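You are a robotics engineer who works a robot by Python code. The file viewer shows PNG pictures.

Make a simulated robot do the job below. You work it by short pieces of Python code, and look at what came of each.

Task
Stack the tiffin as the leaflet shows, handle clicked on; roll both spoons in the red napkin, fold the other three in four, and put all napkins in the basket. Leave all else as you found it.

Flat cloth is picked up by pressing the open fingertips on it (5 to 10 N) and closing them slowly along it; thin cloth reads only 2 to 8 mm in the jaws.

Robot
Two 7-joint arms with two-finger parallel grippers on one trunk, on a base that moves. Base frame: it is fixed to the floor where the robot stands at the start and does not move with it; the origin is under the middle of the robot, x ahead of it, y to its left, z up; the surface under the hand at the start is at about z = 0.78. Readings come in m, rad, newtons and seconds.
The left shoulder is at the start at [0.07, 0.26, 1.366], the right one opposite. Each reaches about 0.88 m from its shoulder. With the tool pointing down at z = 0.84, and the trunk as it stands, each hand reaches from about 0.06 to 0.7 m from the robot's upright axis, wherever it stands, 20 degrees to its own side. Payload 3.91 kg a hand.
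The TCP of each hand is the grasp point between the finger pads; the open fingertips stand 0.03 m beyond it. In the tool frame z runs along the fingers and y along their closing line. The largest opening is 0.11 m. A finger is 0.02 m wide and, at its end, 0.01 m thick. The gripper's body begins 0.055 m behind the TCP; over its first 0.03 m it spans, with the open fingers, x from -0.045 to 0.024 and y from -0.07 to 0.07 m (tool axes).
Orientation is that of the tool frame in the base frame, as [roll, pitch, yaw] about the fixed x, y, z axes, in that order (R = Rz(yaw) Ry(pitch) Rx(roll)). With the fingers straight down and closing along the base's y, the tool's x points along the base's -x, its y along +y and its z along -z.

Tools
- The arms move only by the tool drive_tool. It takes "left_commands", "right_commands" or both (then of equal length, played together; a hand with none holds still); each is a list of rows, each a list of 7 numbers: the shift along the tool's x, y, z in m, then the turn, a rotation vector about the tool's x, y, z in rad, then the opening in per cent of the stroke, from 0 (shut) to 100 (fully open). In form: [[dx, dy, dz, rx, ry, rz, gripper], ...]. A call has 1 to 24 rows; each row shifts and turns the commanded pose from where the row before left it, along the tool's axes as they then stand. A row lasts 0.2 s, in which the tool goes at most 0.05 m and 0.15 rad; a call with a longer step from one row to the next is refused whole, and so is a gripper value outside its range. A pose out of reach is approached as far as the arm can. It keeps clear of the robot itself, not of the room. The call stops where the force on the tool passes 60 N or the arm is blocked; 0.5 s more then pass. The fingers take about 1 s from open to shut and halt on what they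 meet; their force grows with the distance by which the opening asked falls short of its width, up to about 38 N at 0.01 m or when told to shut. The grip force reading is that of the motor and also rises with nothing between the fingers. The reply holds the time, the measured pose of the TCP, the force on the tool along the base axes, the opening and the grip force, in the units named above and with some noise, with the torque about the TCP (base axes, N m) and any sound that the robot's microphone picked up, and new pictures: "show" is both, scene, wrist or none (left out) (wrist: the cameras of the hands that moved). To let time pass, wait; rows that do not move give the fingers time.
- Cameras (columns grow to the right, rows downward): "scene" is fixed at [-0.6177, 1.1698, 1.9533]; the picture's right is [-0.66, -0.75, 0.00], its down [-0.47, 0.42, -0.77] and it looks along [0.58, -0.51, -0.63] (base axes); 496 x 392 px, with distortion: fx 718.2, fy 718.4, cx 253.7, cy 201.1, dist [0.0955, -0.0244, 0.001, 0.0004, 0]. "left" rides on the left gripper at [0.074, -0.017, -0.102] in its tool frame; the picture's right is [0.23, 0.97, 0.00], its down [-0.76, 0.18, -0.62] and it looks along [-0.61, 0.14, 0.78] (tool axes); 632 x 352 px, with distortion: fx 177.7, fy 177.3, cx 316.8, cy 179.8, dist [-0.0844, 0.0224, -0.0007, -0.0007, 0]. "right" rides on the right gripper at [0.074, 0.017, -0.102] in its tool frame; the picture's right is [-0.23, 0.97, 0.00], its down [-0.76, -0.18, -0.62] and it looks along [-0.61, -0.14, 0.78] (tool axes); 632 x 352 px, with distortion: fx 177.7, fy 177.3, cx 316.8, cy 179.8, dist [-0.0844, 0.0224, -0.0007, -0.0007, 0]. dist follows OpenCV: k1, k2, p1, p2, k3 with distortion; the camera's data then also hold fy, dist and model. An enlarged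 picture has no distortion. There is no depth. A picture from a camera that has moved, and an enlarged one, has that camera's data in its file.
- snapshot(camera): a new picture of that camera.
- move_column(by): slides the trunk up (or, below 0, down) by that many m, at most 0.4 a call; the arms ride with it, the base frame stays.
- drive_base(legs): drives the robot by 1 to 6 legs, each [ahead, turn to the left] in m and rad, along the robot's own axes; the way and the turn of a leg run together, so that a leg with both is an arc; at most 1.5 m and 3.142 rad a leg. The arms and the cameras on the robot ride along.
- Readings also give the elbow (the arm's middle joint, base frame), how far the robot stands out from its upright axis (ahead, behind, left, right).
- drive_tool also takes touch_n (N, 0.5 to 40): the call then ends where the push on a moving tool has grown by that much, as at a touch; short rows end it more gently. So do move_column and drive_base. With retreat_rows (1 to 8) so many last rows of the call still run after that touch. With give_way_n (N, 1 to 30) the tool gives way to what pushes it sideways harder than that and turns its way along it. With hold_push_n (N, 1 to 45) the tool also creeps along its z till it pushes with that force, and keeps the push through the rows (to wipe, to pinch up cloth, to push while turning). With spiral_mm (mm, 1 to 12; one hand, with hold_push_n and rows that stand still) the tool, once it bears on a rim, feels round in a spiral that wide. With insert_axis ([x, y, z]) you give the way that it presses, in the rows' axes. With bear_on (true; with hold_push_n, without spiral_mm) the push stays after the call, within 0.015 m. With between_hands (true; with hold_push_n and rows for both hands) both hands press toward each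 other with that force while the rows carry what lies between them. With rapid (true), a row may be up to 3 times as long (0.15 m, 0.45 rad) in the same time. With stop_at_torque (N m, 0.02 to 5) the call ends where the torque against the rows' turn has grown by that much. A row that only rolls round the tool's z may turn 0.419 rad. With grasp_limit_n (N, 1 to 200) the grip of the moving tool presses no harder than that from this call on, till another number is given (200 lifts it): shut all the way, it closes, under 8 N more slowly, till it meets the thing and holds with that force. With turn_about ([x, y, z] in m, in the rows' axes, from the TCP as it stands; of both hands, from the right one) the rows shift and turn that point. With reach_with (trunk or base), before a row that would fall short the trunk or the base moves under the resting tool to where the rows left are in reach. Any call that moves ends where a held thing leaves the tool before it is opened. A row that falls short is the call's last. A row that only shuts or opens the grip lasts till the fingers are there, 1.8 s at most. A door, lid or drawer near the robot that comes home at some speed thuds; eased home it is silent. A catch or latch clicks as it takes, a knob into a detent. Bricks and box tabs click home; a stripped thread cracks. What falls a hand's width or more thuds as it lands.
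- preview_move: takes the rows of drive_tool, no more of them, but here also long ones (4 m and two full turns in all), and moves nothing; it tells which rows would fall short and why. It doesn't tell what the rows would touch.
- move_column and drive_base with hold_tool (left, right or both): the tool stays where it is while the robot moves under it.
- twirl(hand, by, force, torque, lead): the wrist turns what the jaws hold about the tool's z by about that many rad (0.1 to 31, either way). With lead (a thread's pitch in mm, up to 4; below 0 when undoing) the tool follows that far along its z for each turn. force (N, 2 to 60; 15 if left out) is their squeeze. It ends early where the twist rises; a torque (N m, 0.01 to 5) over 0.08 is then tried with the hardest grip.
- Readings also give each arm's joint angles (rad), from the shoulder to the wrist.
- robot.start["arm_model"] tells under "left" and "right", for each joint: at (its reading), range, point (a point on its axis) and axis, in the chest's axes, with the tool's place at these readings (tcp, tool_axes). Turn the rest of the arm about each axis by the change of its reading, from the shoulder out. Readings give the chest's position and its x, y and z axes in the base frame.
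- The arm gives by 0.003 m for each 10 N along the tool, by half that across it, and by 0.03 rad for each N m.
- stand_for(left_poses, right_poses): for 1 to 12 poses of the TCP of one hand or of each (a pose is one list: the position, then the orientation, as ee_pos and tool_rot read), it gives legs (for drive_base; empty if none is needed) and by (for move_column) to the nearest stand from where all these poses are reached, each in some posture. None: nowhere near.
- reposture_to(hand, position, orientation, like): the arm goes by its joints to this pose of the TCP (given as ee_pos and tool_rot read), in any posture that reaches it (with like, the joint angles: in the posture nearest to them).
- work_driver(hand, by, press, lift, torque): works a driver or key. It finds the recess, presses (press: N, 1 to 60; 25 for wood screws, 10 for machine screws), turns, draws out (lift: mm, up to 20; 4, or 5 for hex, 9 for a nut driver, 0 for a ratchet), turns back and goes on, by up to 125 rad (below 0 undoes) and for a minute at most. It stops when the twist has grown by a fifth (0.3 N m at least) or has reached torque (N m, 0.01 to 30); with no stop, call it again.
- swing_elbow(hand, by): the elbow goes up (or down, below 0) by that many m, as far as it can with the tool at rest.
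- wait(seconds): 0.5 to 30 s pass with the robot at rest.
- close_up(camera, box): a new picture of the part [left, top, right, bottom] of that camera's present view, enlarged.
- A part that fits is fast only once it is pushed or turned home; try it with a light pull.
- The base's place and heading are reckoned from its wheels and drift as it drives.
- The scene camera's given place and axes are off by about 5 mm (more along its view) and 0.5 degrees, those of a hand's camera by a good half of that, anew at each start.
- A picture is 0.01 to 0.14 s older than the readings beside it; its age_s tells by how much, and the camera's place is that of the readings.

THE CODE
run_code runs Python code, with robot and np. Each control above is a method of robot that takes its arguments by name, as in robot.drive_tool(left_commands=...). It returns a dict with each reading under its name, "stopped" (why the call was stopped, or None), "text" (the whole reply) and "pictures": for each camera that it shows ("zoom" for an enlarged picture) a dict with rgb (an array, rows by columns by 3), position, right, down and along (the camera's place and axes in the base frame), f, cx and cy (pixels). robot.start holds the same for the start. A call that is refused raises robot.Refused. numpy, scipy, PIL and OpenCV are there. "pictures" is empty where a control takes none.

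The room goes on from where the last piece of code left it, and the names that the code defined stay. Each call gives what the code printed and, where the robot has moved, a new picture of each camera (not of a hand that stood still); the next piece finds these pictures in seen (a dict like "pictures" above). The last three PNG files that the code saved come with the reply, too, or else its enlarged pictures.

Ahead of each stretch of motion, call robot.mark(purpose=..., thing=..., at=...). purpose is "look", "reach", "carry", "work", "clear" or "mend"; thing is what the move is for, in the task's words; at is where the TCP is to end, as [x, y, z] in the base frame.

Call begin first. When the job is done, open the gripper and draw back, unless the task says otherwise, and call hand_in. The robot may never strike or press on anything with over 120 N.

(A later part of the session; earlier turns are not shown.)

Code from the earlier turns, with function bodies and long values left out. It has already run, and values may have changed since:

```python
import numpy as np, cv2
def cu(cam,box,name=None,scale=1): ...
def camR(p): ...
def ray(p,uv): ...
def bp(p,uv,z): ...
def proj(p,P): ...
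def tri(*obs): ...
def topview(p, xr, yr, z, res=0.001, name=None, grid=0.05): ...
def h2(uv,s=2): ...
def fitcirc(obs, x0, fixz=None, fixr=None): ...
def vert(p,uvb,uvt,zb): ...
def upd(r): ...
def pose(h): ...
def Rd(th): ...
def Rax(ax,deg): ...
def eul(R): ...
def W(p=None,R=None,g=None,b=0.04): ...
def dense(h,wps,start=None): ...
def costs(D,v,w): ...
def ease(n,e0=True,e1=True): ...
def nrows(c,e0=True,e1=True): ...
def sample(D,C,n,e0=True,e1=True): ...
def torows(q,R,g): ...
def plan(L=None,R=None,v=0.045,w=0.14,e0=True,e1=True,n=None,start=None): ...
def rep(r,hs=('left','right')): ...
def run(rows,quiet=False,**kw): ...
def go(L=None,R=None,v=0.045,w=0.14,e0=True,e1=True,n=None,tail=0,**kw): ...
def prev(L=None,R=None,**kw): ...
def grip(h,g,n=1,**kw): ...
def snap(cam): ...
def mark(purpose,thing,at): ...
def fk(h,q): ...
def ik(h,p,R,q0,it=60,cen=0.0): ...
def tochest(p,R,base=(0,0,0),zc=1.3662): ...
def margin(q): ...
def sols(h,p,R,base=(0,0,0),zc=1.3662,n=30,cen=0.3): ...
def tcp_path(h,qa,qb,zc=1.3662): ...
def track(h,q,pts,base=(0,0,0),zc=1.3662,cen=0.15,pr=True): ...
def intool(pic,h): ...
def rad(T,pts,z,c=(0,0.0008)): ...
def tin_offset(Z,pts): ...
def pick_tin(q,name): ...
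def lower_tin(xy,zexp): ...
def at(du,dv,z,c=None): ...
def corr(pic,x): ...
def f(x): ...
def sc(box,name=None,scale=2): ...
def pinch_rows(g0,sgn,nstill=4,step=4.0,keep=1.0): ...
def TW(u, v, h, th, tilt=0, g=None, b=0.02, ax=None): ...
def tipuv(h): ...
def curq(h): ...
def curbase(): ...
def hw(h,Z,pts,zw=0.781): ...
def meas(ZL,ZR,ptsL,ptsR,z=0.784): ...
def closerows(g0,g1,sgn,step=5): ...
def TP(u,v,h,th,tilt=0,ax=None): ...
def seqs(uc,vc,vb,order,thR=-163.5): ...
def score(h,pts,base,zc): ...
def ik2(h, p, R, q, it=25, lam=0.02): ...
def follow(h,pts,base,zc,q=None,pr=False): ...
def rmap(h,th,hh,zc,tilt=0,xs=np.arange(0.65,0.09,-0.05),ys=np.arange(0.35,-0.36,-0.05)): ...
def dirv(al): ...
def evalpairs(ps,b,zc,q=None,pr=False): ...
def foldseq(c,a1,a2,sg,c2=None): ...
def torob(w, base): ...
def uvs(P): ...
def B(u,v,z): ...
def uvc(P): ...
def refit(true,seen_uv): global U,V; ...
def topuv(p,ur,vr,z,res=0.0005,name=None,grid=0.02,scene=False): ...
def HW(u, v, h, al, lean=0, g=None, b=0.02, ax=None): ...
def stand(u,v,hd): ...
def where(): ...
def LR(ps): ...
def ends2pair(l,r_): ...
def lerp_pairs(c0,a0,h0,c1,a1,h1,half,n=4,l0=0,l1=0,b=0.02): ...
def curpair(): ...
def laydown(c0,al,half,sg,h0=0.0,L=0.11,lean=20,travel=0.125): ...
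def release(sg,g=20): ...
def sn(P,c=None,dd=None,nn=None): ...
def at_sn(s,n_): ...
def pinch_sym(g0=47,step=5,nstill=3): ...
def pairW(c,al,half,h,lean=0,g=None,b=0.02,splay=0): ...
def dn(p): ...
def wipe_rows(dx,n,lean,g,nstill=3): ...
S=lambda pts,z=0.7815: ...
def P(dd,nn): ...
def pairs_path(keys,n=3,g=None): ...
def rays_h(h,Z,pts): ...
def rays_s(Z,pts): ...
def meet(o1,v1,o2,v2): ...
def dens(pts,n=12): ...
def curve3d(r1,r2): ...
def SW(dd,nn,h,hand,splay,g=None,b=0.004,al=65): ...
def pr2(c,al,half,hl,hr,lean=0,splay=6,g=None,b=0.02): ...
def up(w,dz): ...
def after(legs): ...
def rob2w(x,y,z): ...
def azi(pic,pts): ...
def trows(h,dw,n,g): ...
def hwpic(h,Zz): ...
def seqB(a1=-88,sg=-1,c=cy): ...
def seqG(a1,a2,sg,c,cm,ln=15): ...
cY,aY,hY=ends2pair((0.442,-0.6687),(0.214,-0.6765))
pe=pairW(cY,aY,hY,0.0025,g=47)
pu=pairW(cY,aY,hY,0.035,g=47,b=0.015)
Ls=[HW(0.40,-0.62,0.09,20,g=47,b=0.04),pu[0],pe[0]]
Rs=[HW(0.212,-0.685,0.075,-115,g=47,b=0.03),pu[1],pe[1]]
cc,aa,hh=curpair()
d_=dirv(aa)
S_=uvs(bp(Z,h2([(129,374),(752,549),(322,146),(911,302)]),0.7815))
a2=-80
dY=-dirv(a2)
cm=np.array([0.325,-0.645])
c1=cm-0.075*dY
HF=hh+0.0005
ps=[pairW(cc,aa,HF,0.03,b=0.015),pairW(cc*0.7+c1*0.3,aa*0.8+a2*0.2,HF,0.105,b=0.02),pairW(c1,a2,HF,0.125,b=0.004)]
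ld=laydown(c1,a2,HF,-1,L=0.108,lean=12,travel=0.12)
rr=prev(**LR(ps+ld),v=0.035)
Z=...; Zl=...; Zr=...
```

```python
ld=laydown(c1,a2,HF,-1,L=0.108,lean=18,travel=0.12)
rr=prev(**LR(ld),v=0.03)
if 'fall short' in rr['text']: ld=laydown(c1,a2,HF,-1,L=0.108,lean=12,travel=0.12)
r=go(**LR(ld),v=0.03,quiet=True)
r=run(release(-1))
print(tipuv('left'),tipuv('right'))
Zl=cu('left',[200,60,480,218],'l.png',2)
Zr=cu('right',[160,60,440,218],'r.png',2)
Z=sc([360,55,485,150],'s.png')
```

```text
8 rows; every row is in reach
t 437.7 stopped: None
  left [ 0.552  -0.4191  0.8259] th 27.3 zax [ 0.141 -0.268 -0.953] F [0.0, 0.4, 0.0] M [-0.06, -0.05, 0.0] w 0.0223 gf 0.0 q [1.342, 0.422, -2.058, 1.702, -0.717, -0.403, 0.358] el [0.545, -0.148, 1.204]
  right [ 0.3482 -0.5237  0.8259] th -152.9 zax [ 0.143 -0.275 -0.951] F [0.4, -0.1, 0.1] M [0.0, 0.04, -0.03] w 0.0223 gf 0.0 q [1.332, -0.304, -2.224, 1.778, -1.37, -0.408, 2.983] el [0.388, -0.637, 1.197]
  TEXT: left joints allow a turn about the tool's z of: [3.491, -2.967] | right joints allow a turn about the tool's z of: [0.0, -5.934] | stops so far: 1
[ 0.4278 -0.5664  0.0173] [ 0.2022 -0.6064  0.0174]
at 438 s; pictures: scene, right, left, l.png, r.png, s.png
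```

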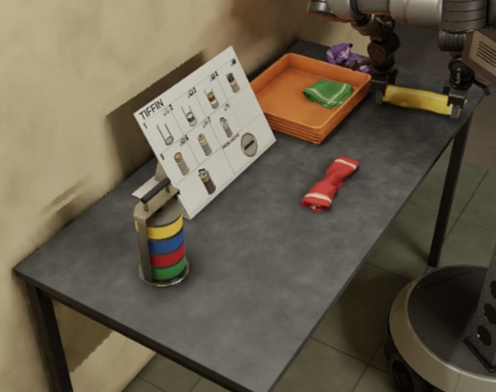

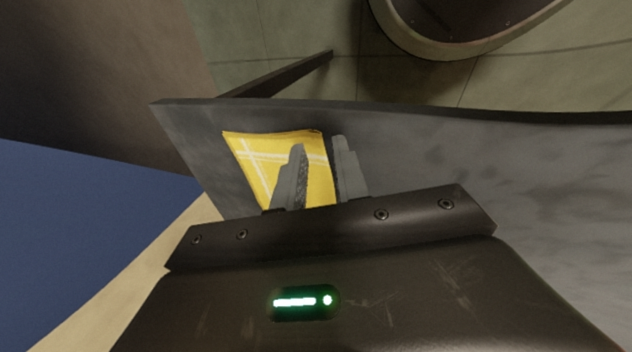

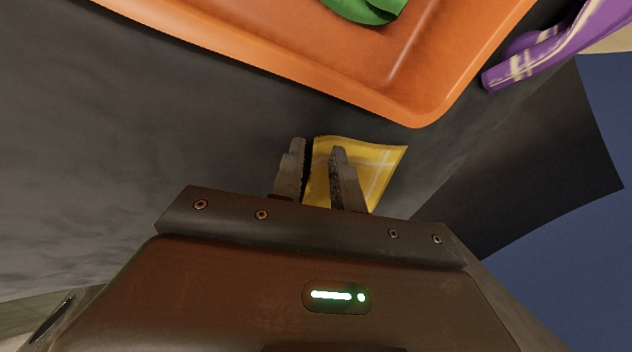

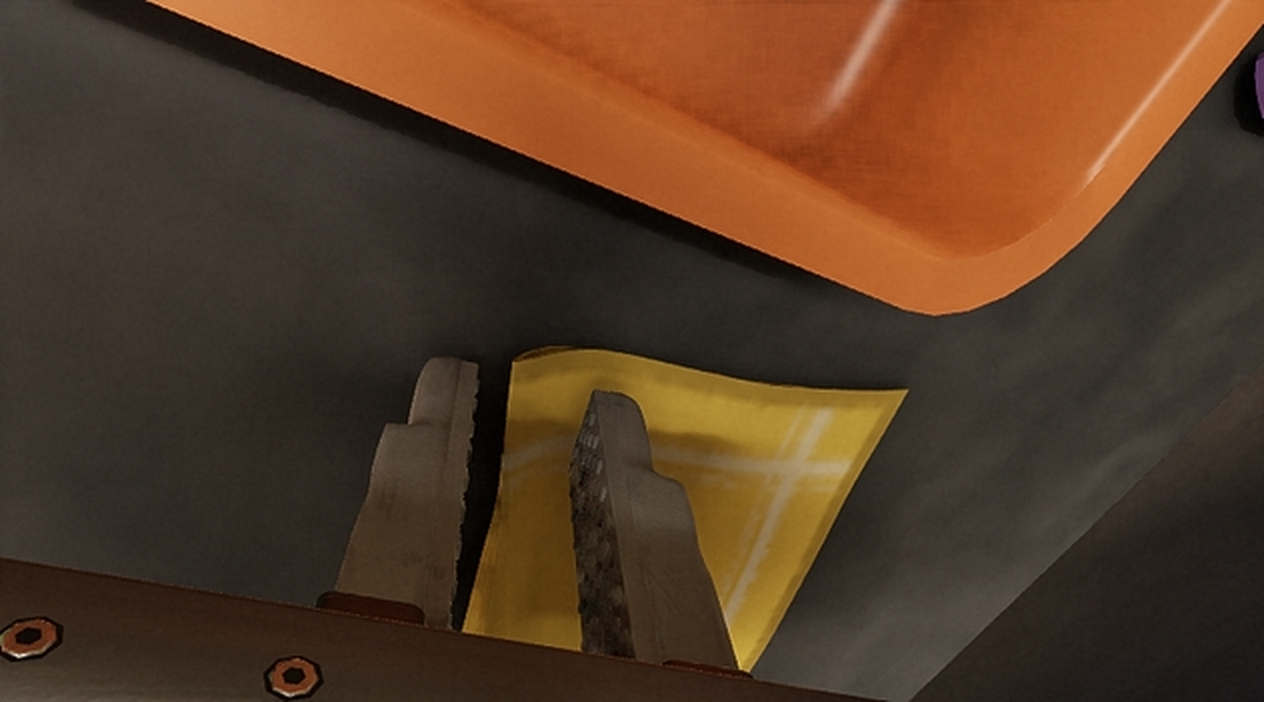

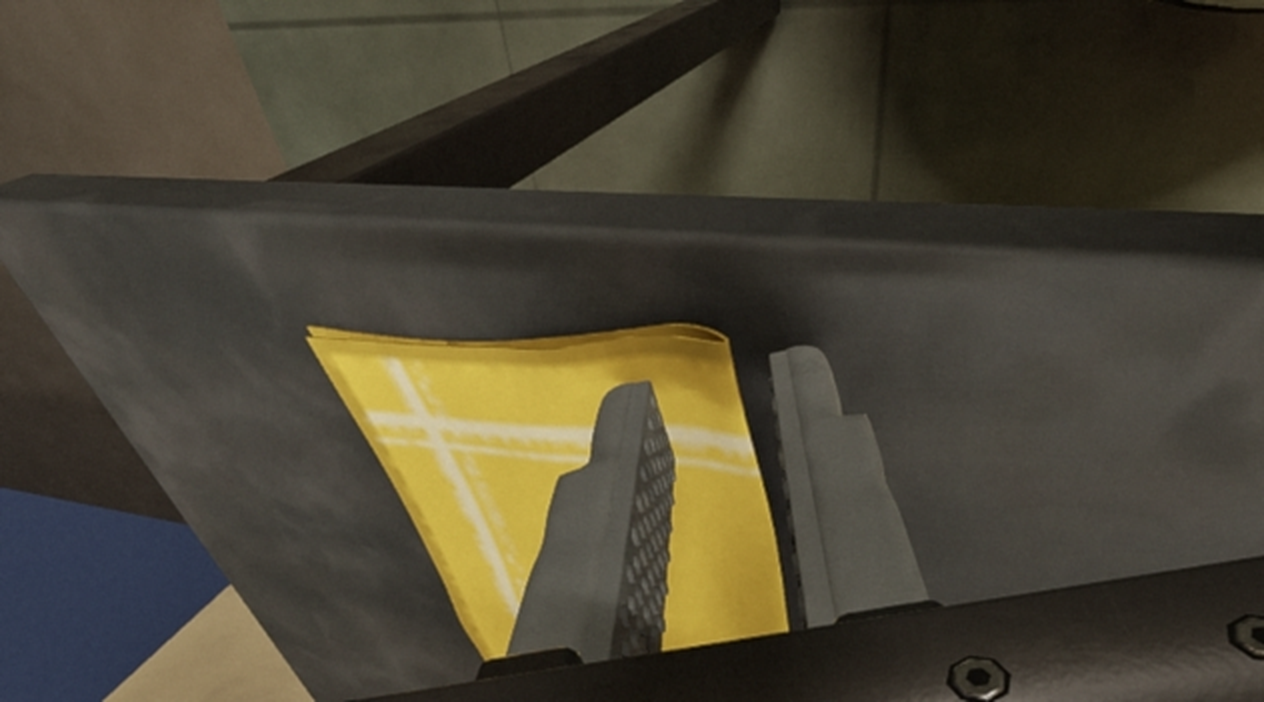

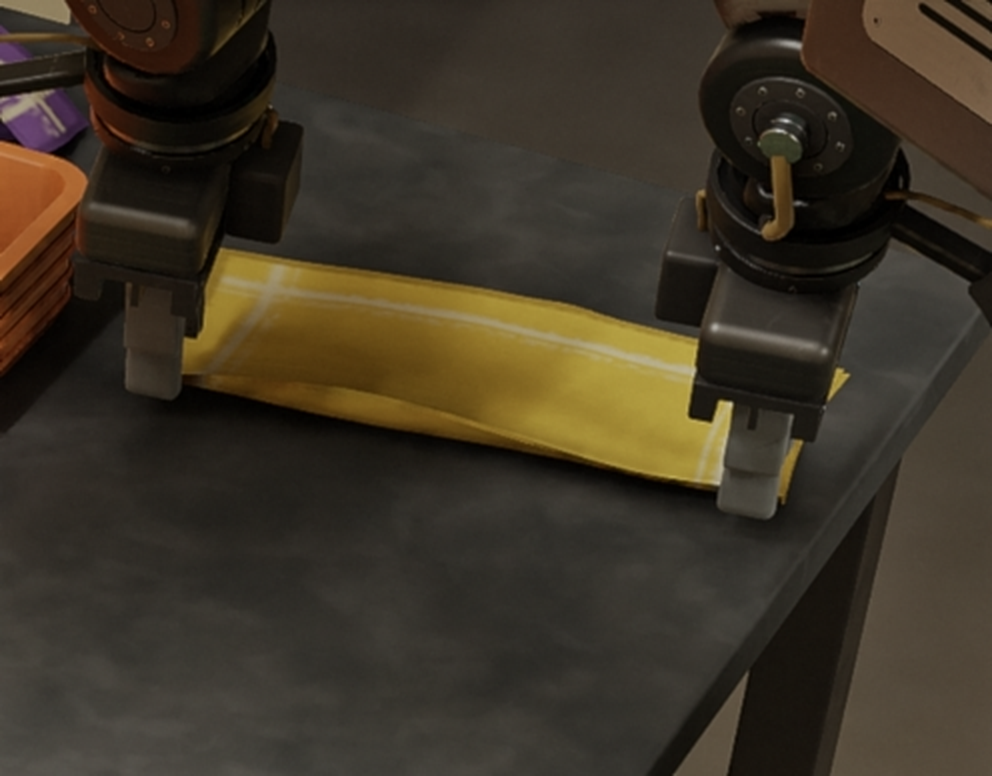

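```python
c0=c1.copy(); d=dY.copy(); n_=dirv(a2+90)*1.0; print(d,n_)
n_=np.array([d[1],-d[0]])
print('L corner',dn(hw('left',Zl,[(908,390),(830,520),(755,665)],0.782)).tolist(),'fold',dn(hw('left',Zl,[(512,362),(500,500),(465,630)],0.792)).tolist())
print('R corner',dn(hw('right',Zr,[(307,337),(309,326),(400,500),(480,660)],0.782)).tolist(),'fold',dn(hw('right',Zr,[(727,338),(760,480),(788,630)],0.792)).tolist())
S=lambda pts,z=0.7815: dn(uvs(bp(Z,h2(pts),z)))
print('open edge',S([(222,250),(350,270),(450,286),(520,297),(560,302),(610,317),(690,337),(849,374)],0.783).tolist())
print('fold bottom',S([(200,392),(300,410),(400,430),(500,447),(600,468),(700,488)],0.785).tolist())
Z2=sc([400,80,450,119],'s.png')
```

```text
[-0.1736  0.9848] [0.9848 0.1736]
L corner [[0.018, 0.1209], [0.0169, 0.075], [0.0094, 0.0049]] fold [[0.1382, 0.125], [0.133, 0.0902], [0.1331, 0.0463]]
R corner [[0.0168, -0.1334], [0.0198, -0.1362], [0.0144, -0.0792], [0.0055, -0.0029]] fold [[0.1367, -0.1281], [0.1367, -0.0937], [0.1348, -0.0443]]
open edge [[0.0184, 0.118], [0.0145, 0.0663], [0.0118, 0.0262], [0.0097, -0.0016], [0.0076, -0.0173], [0.0117, -0.038], [0.0152, -0.0704], [0.0198, -0.1334]]
fold bottom [[0.1337, 0.0991], [0.1321, 0.0599], [0.1319, 0.0207], [0.1296, -0.0176], [0.1302, -0.0562], [0.1301, -0.0942]]
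at 438 s; pictures: s.png
```

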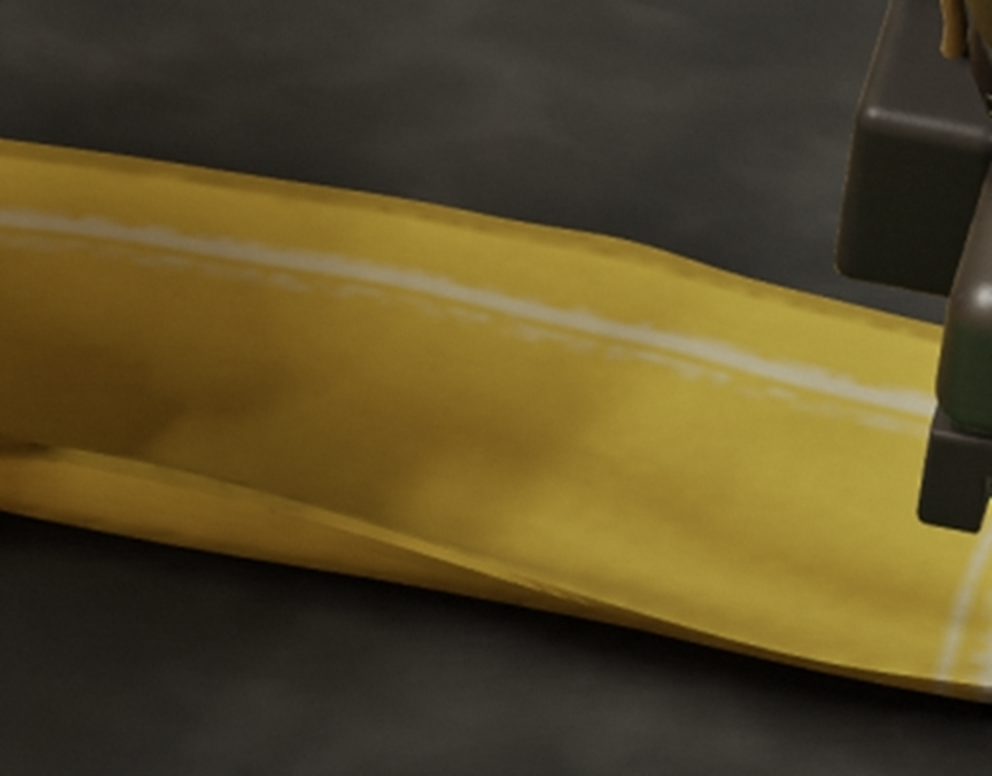

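```python
cc,aa,hh=curpair(); nm=-0.009; a3=a2+90
ps=[pairW(cc+0.003*d,a2,hh,0.04,-12,g=30,b=0.012)]+pairs_path([(cc,a2,hh,0.05,-8),(P(0.052,nm),a3,0.060,0.04,0)],4,100)
for p in ps[1:3]:
    for w in p: w['g']=70
Ls=[p[0] for p in ps]+[HW(*P(0.113,nm),0.022,a3+90,g=100,b=0.006),HW(*P(0.130,nm),0.008,a3+90,g=100,b=0.004),HW(*P(0.138,nm),0.0035,a3+90,g=100)]
Rs=[p[1] for p in ps]+[HW(*P(-0.003,nm),0.024,a3-90,g=100,b=0.006),HW(*P(0.019,nm),0.014,a3-90,g=100,b=0.004),HW(*P(0.024,nm),0.0035,a3-90,g=100)]
rr=prev(L=Ls,R=Rs,v=0.03)
print(n_,dirv(a3))
```

```text
16 rows; every row is in reach
[0.9848 0.1736] [0.9848 0.1736]
at 438 s; pictures: scene
```

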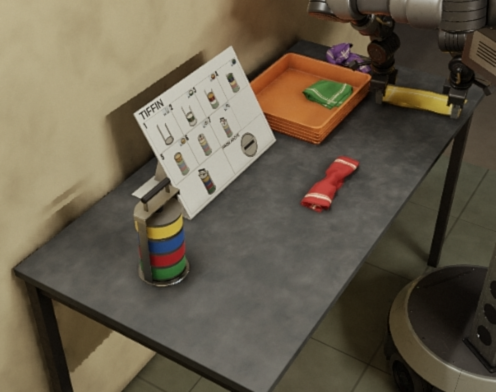

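```python
mark('reach','yellow napkin',Ls[-1]['p'])
ra=plan(Ls[:-2],Rs[:-2],0.035,0.14,True,False,None)
rb=plan(Ls[-2:],Rs[-2:],0.011,0.14,False,True,None,start={'left':Ls[-3],'right':Rs[-3]}) if False else None
```

```text
at 438 s; pictures: none, as the robot has not moved
```

```python
def plan2(L,R,k,v1,v2,w=0.14):
    a=plan(L[:-k] if L else None,R[:-k] if R else None,v1,w,True,False,None)
    st={}
    for h,X in (('left',L),('right',R)):
        if X: st[h]=(X[-k-1]['p'],X[-k-1]['R'],a[h][-1][6])
    b=plan(L[-k:] if L else None,R[-k:] if R else None,v2,w,False,True,None,start=st)
    return {h:a[h]+b[h] for h in a}
def pv(rows):
    r=robot.preview_move(**{h+'_commands':x[:24] for h,x in rows.items()}); print(len(next(iter(rows.values()))),'rows;',r['text'][:600]); return 'fall short' not in r['text']
rows=plan2(Ls,Rs,2,0.035,0.010)
if pv(rows):
    r=run(rows)
    print(dn(tipuv('left')),dn(tipuv('right')),tipuv('left')[2],tipuv('right')[2])
    Zl=cu('left',[120,60,520,260],'l.png',2)
    Zr=cu('right',[120,60,520,260],'r.png',2)
    Z=sc([365,60,475,145],'s.png')
```

```text
19 rows; every row is in reach
t 442.2 stopped: None
  left [ 0.4442 -0.4804  0.8134] th 116.9 zax [ 0.002 -0.002 -1.   ] F [-0.1, 0.4, -0.1] M [-0.05, -0.03, 0.0] w 0.1098 gf 0.0 q [1.218, 0.087, -1.883, 1.583, -1.227, -0.358, 2.26] el [0.516, -0.271, 1.16]
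  right [ 0.4961 -0.5821  0.8132] th -63.0 zax [-0.005 -0.003 -1.   ] F [0.1, -0.3, -0.2] M [0.02, 0.01, -0.02] w 0.1098 gf 0.0 q [1.422, -0.061, -2.238, 1.318, -0.902, 0.01, 0.66] el [0.39, -0.731, 1.225]
  TEXT: left joints allow a turn about the tool's z of: [0.698, -0.698] | right joints allow a turn about the tool's z of: [2.618, -3.84] | stops so far: 1
[[ 0.1383 -0.0091]] [[ 0.0242 -0.0096]] 0.0034001402684490367 0.003200469165389741
at 442 s; pictures: scene, right, left, l.png, r.png, s.png
```

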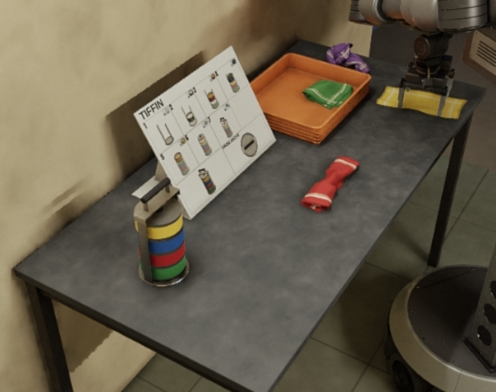

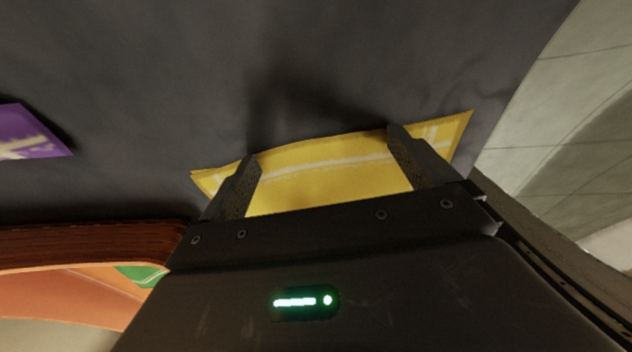

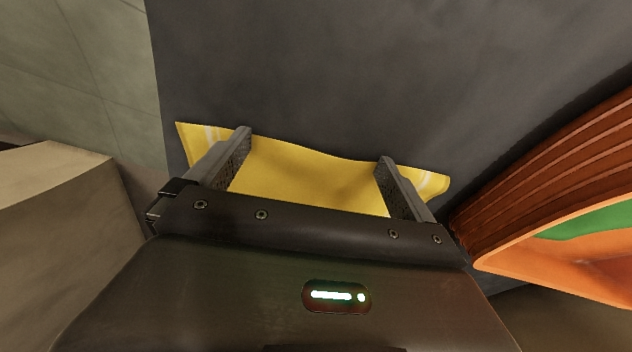

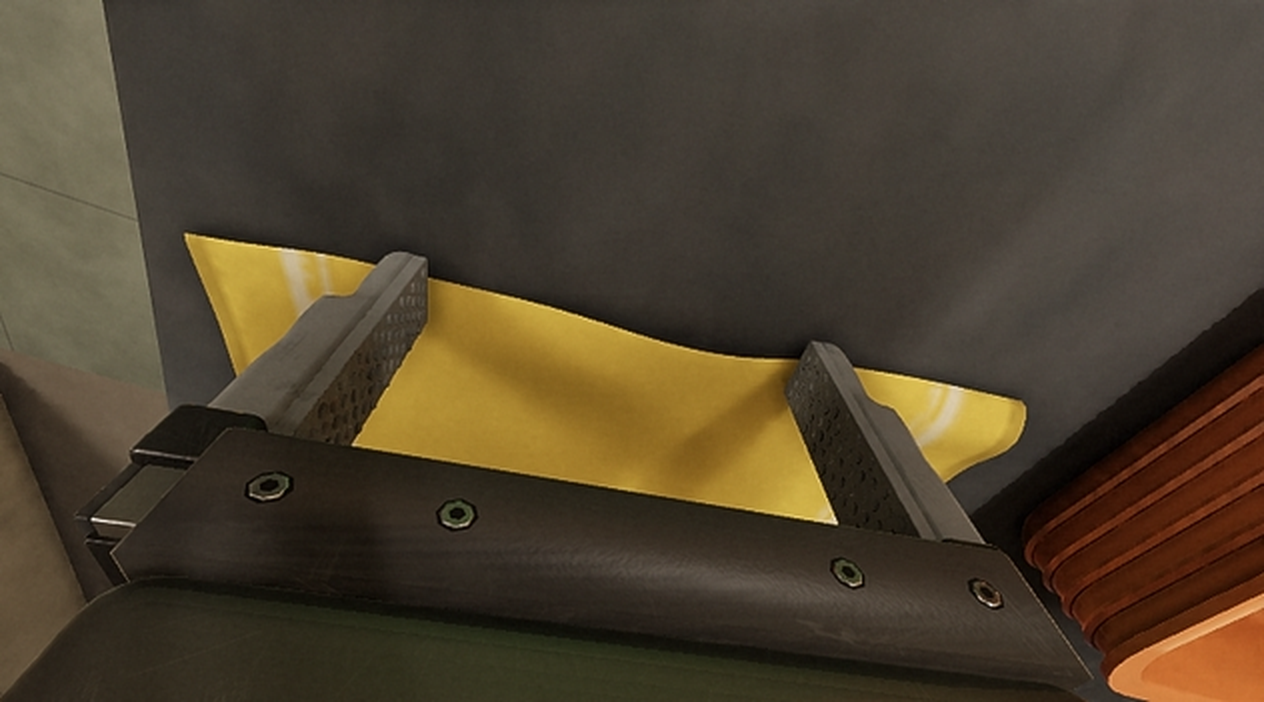

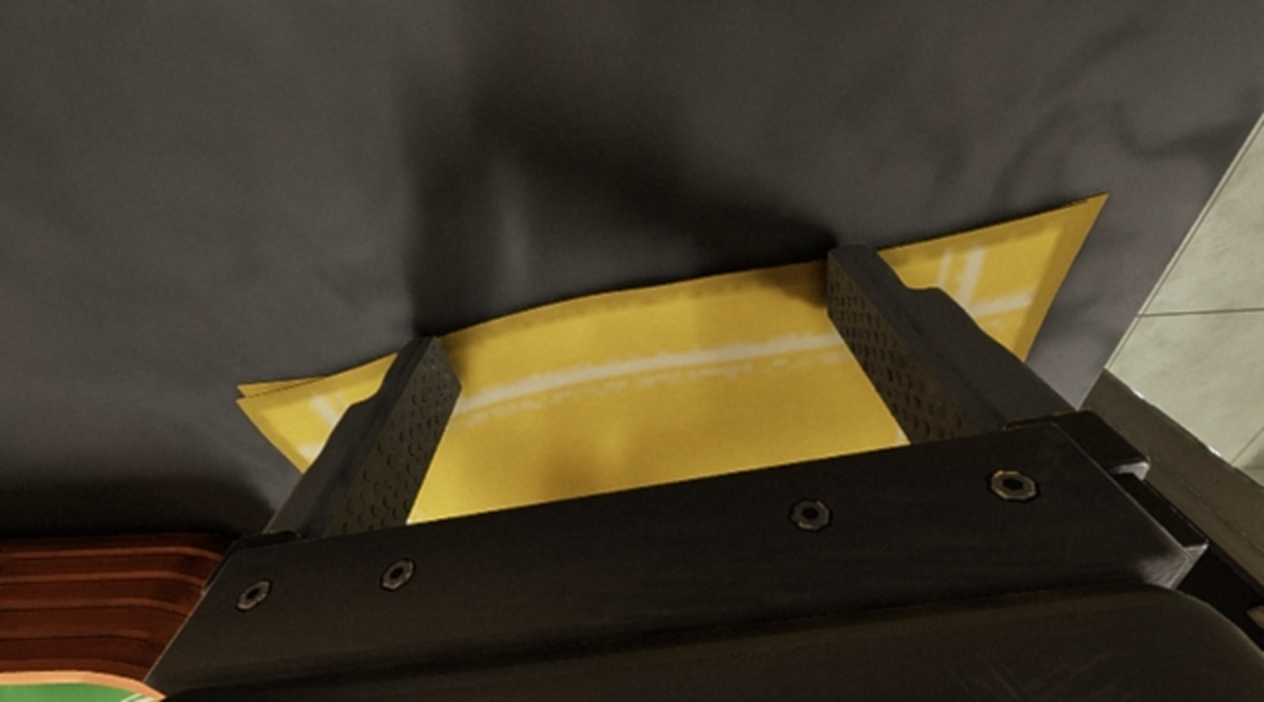

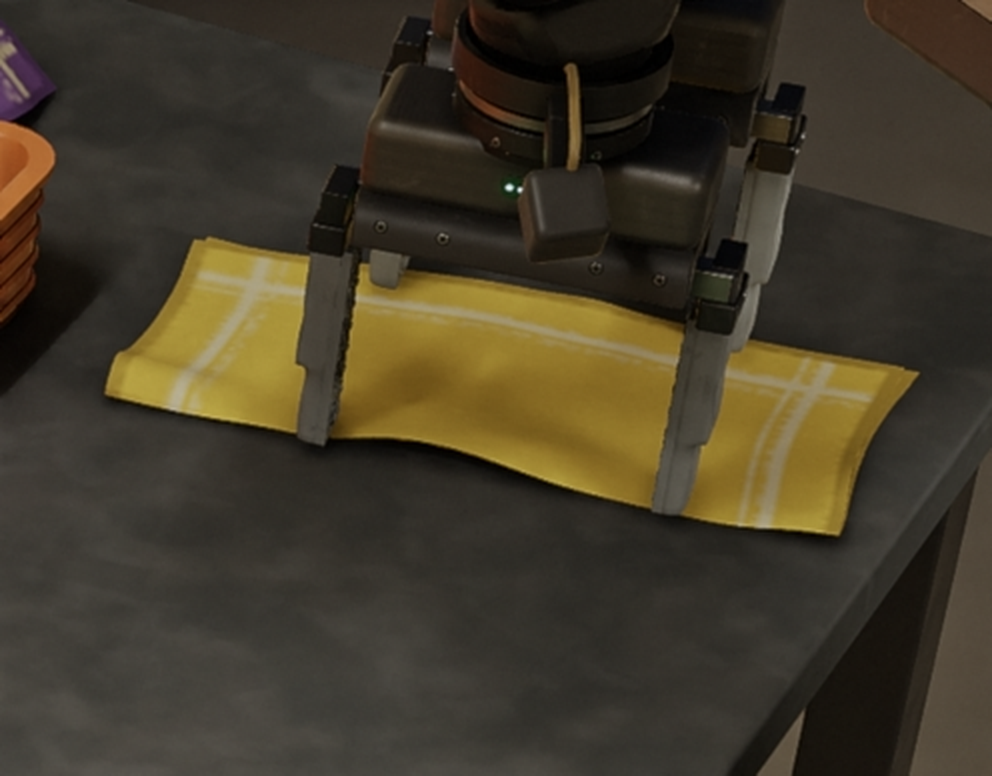

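```python
def part_rows(g0,g1,sgn,nstill=4,step=4.0,keep=0.5):
    rows=[[0,0,0,0,0,0,g0]]*nstill; g=g0
    while g>g1+1e-6:
        g2=max(g-step,g1); rows.append([0,sgn*keep*(g-g2)*0.0011/2,0,0,0,0,g2]); g=g2
    return rows
mark('work','yellow napkin',pose('left')[0])
r=run({'left':part_rows(100,60,+1),'right':part_rows(100,60,-1)},hold_push_n=6.5)
print(dn(tipuv('left')),dn(tipuv('right')),tipuv('left')[2],tipuv('right')[2])
Zl=cu('left',[160,70,480,250],'l.png',2)
Zr=cu('right',[160,70,480,250],'r.png',2)
Z=sc([365,60,475,145],'s.png')
```

```text
t 445.2 stopped: None
  left [ 0.4528 -0.4765  0.8113] th 116.8 zax [ 0.006 -0.011 -1.   ] F [-1.3, 0.7, 7.8] M [-0.12, -0.03, 0.02] w 0.0662 gf 0.4 q [1.216, 0.106, -1.883, 1.569, -1.21, -0.358, 2.224] el [0.518, -0.265, 1.159]
  right [ 0.5051 -0.5772  0.8118] th -62.9 zax [ 0.001 -0.002 -1.   ] F [-1.3, -0.9, 6.4] M [-0.03, 0.06, 0.0] w 0.0662 gf 0.0 q [1.412, -0.084, -2.239, 1.262, -0.902, 0.033, 0.635] el [0.391, -0.723, 1.222]
  TEXT: left joints allow a turn about the tool's z of: [0.698, -0.873] | right joints allow a turn about the tool's z of: [2.793, -3.84] | stops so far: 1
[[0.1375 0.0003]] [[0.0244 0.0009]] 0.0013021624628672956 0.0018000624889413785
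at 445 s; pictures: scene, right, left, l.png, r.png, s.png
```

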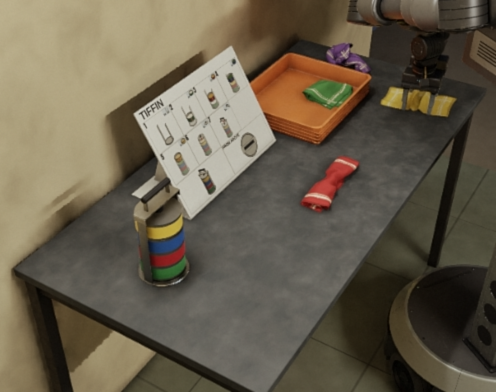

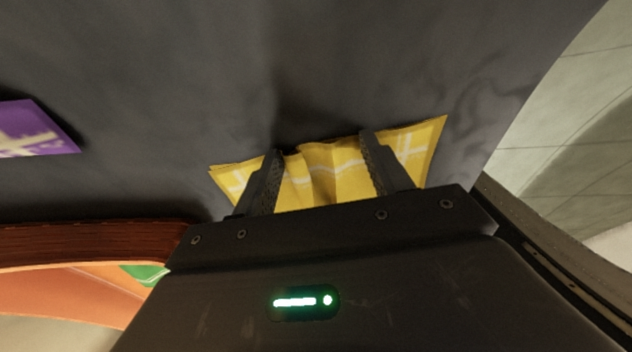

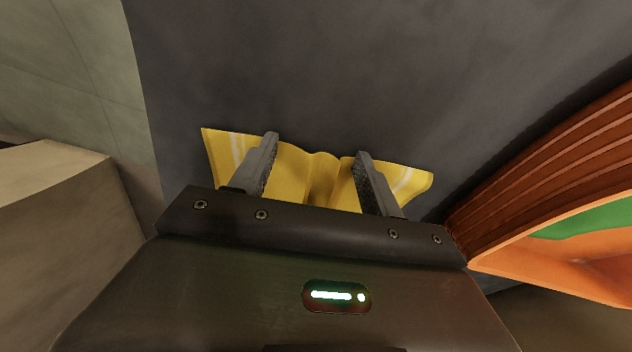

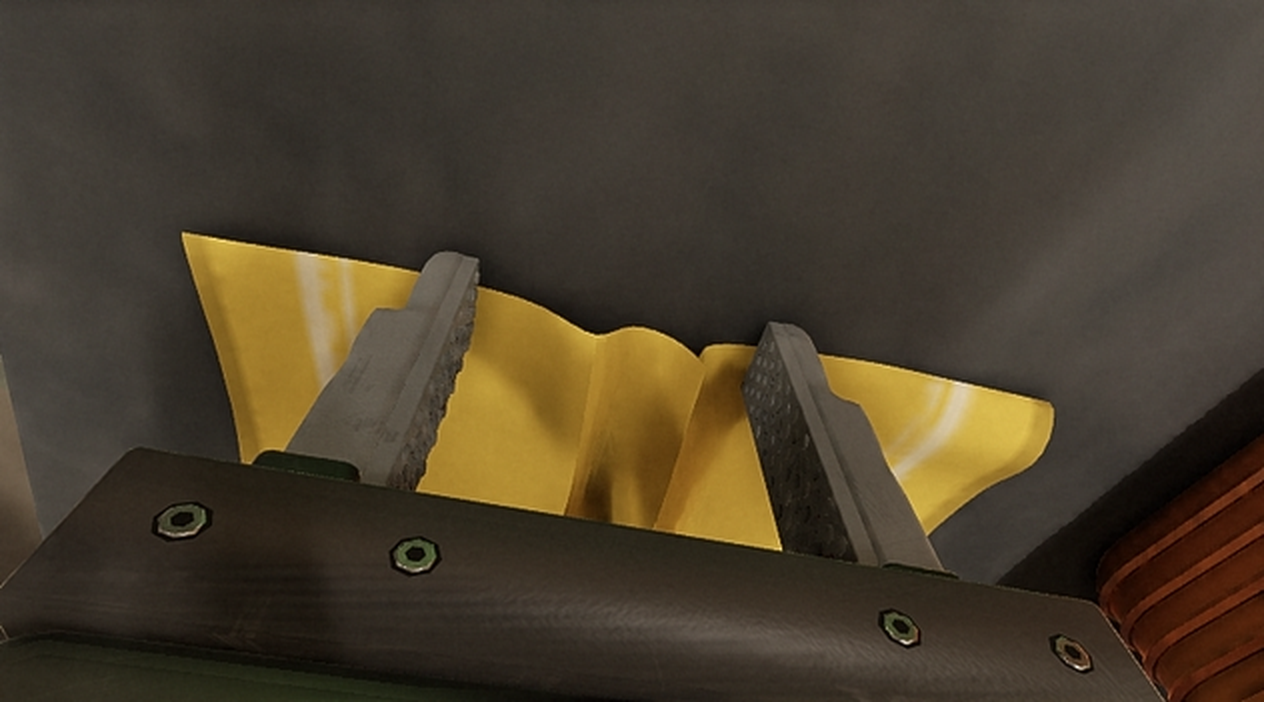

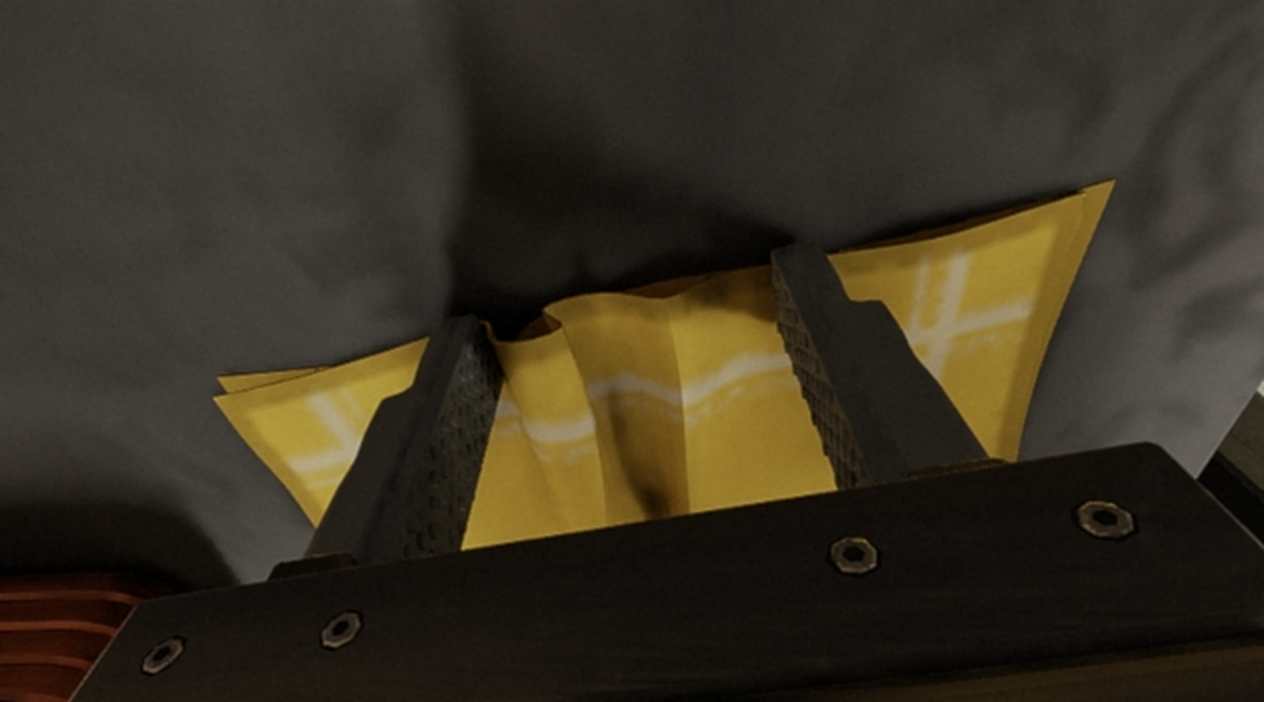

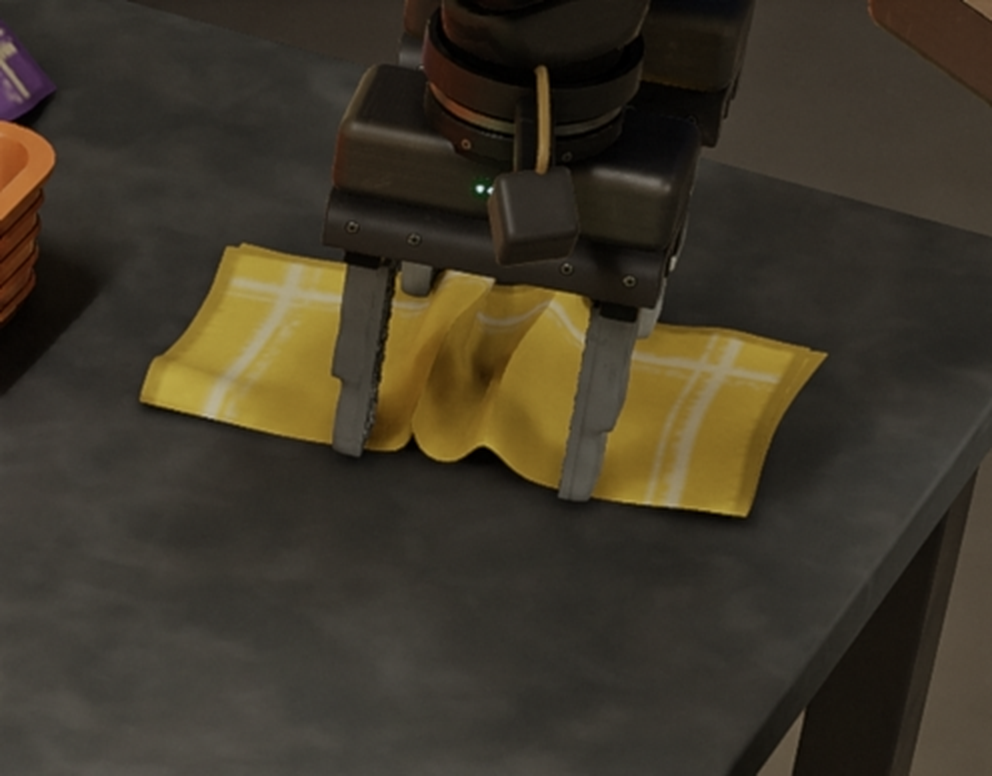

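```python
def open_rows(g0,g1,sgn,step=8.0,keep=0.5):
    rows=[]; g=g0
    while g<g1-1e-6:
        g2=min(g+step,g1); rows.append([0,-sgn*keep*(g2-g)*0.0011/2,0,0,0,0,g2]); g=g2
    return rows
mark('mend','yellow napkin',pose('left')[0])
r=run({'left':open_rows(60,100,+1),'right':open_rows(60,100,-1)},hold_push_n=5)
print(dn(tipuv('left')),dn(tipuv('right')),tipuv('left')[2],tipuv('right')[2])
Zl=cu('left',[120,60,520,260],'l.png',2)
Zr=cu('right',[120,60,520,260],'r.png',2)
Z=sc([365,60,475,145],'s.png')
```

```text
t 446.7 stopped: None
  left [ 0.4446 -0.4807  0.8114] th 116.9 zax [ 0.005 -0.006 -1.   ] F [0.9, 1.1, 4.8] M [-0.13, 0.01, 0.01] w 0.1098 gf 0.1 q [1.211, 0.087, -1.88, 1.574, -1.225, -0.365, 2.251] el [0.515, -0.271, 1.157]
  right [ 0.497  -0.5811  0.8119] th -62.8 zax [ 0.    -0.002 -1.   ] F [0.9, 0.1, 4.1] M [-0.01, 0.06, -0.02] w 0.1098 gf 0.0 q [1.415, -0.059, -2.234, 1.312, -0.902, 0.003, 0.651] el [0.39, -0.731, 1.223]
  TEXT: left joints allow a turn about the tool's z of: [0.698, -0.873] | right joints allow a turn about the tool's z of: [2.793, -3.84] | stops so far: 1
[[ 0.1377 -0.0089]] [[ 0.0246 -0.0082]] 0.0014007730442403554 0.0019000652685433606
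at 447 s; pictures: scene, right, left, l.png, r.png, s.png
```

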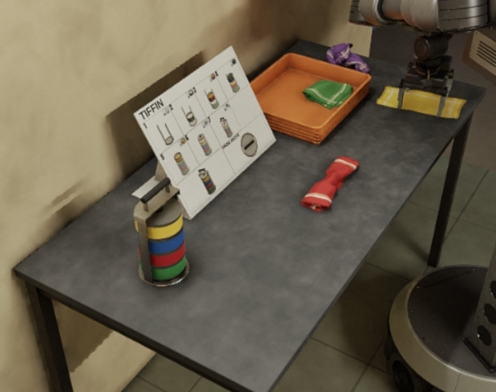

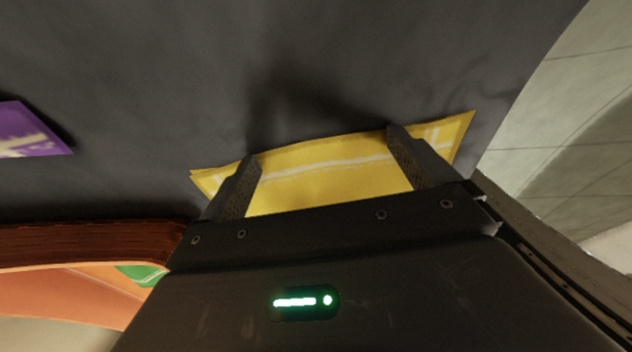

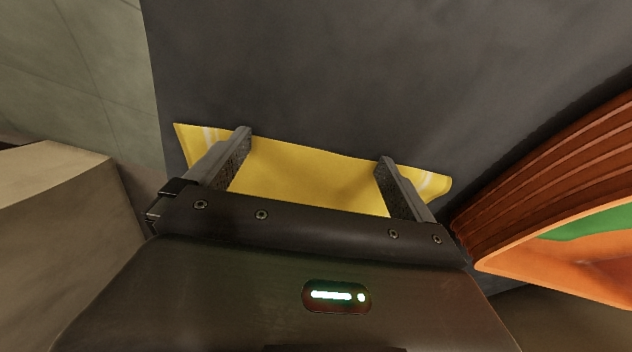

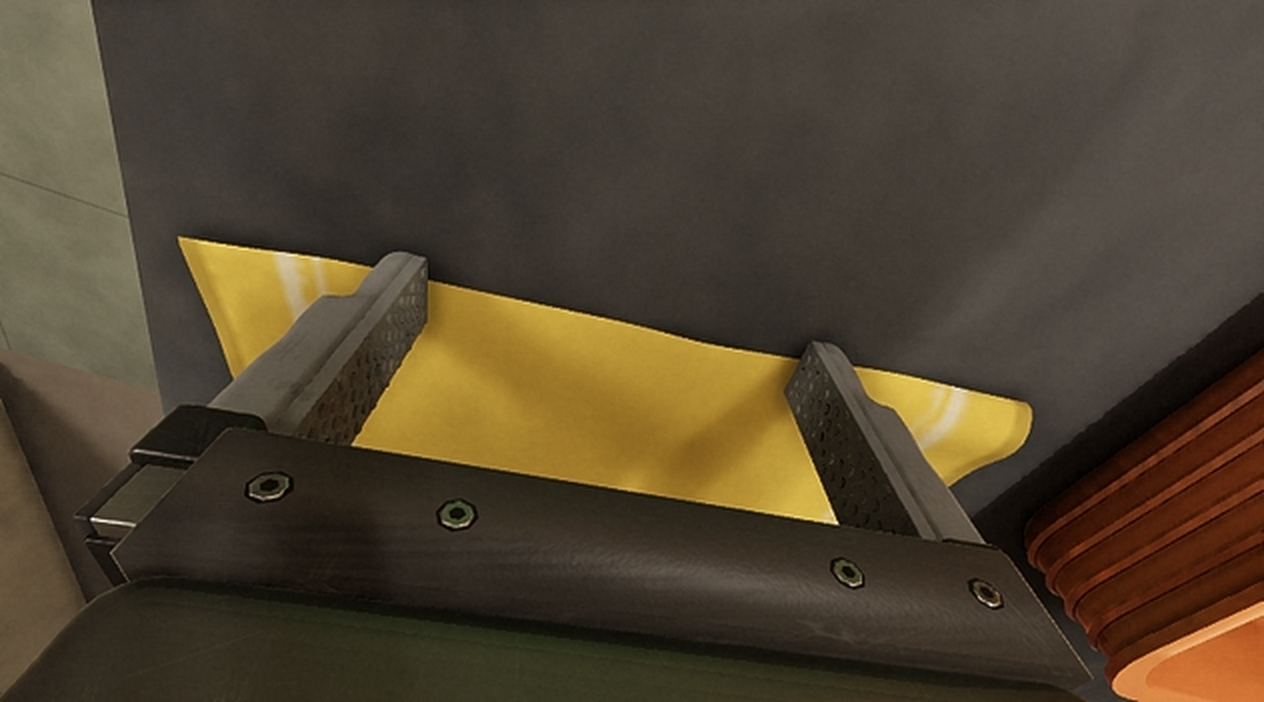

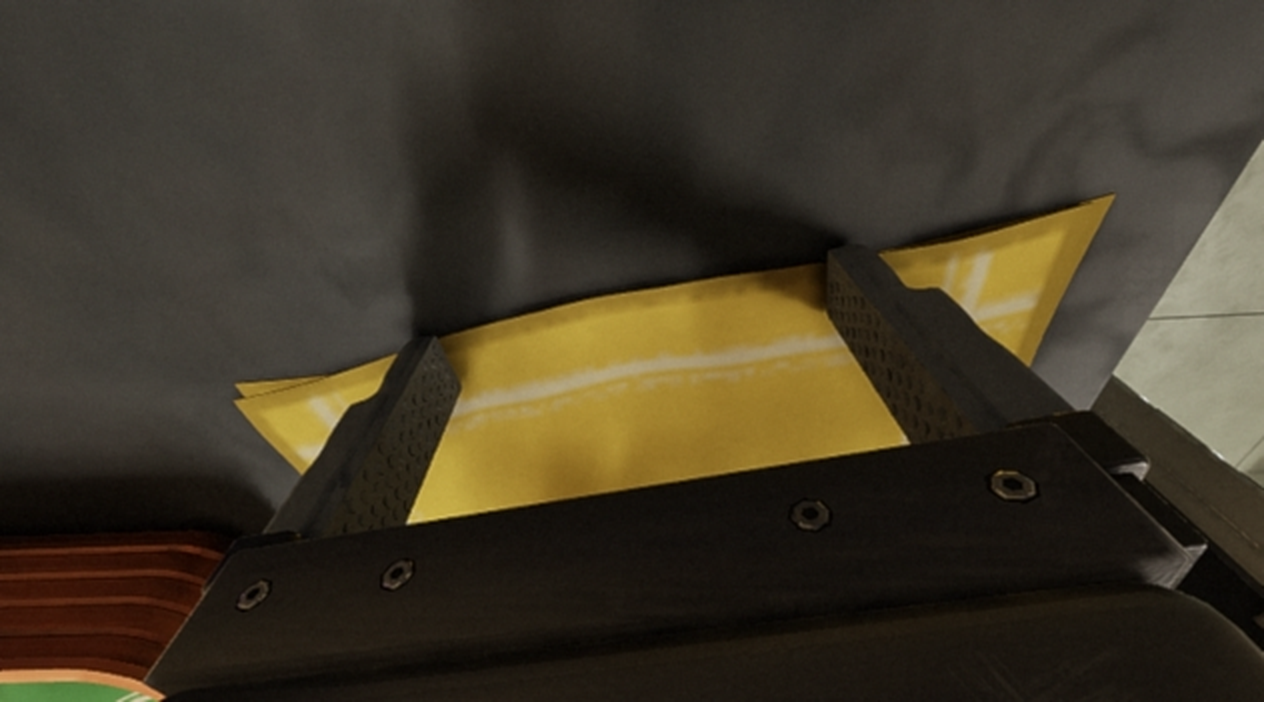

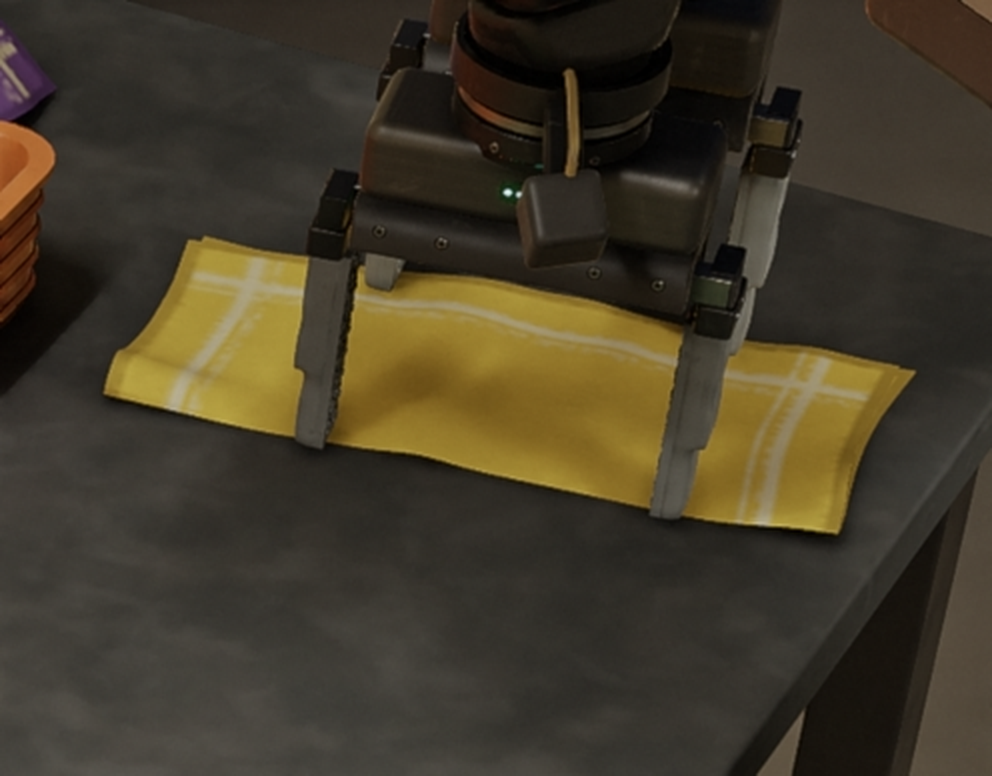

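```python
nm=-0.006
Ls=[HW(*P(0.138,-0.008),0.008,a3+90,g=100,b=0.002),HW(*P(0.1365,nm),0.009,a3+90,g=47,b=0.002),HW(*P(0.136,nm),0.003,a3+90,g=47)]
Rs=[HW(*P(0.023,-0.008),0.008,a3-90,g=100,b=0.002),HW(*P(0.019,nm),0.010,a3-90,g=100,b=0.002),HW(*P(0.018,nm),0.010,a3-90,g=100)]
rows=plan(Ls,Rs,0.004,0.14,True,True,7)
gs=[100,85,62,47,47,47,47]
for x,g_ in zip(rows['left'],gs): x[6]=g_
print(np.round(rows['left'],4))
if pv(rows):
    mark('work','yellow napkin',Ls[-1]['p'])
    r=run(rows,quiet=True)
    if not r['stopped']:
        r=run({'left':pinch_rows(47,+1,3,keep=0.5)},hold_push_n=6.5)
    print(dn(tipuv('left')),dn(tipuv('right')),tipuv('left')[2],tipuv('right')[2])
    Zl=cu('left',[160,70,480,250],'l.png',2)
    Zr=cu('right',[120,60,520,260],'r.png',2)
    Z=sc([365,60,475,145],'s.png')
```

```text
[[  0.       0.0002  -0.0014   0.0003   0.0015  -0.0011 100.    ]
 [  0.       0.0004  -0.0027   0.0007   0.0029  -0.0021  85.    ]
 [ -0.0003   0.0008  -0.0025   0.0006   0.0026  -0.0019  62.    ]
 [ -0.0009   0.0011  -0.0005   0.       0.       0.      47.    ]
 [ -0.0005   0.0004   0.0025   0.       0.       0.      47.    ]
 [ -0.0002   0.       0.0021   0.       0.       0.      47.    ]
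 [ -0.0001  -0.       0.001    0.       0.       0.      47.    ]]
7 rows; every row is in reach
t 452.7 stopped: None
  left [ 0.459  -0.4757  0.8115] th 117.2 zax [-0.002 -0.003 -1.   ] F [-0.3, 0.7, 6.1] M [-0.1, -0.02, -0.02] w 0.0022 gf 37.6 q [1.218, 0.11, -1.868, 1.55, -1.225, -0.342, 2.21] el [0.519, -0.263, 1.158]
  TEXT: left joints allow a turn about the tool's z of: [5.411, -0.873] | stops so far: 1
[[0.1357 0.0061]] [[ 0.018  -0.0076]] 0.001500253606781743 0.00780056860398759
at 453 s; pictures: scene, right, left, l.png, r.png, s.png
```

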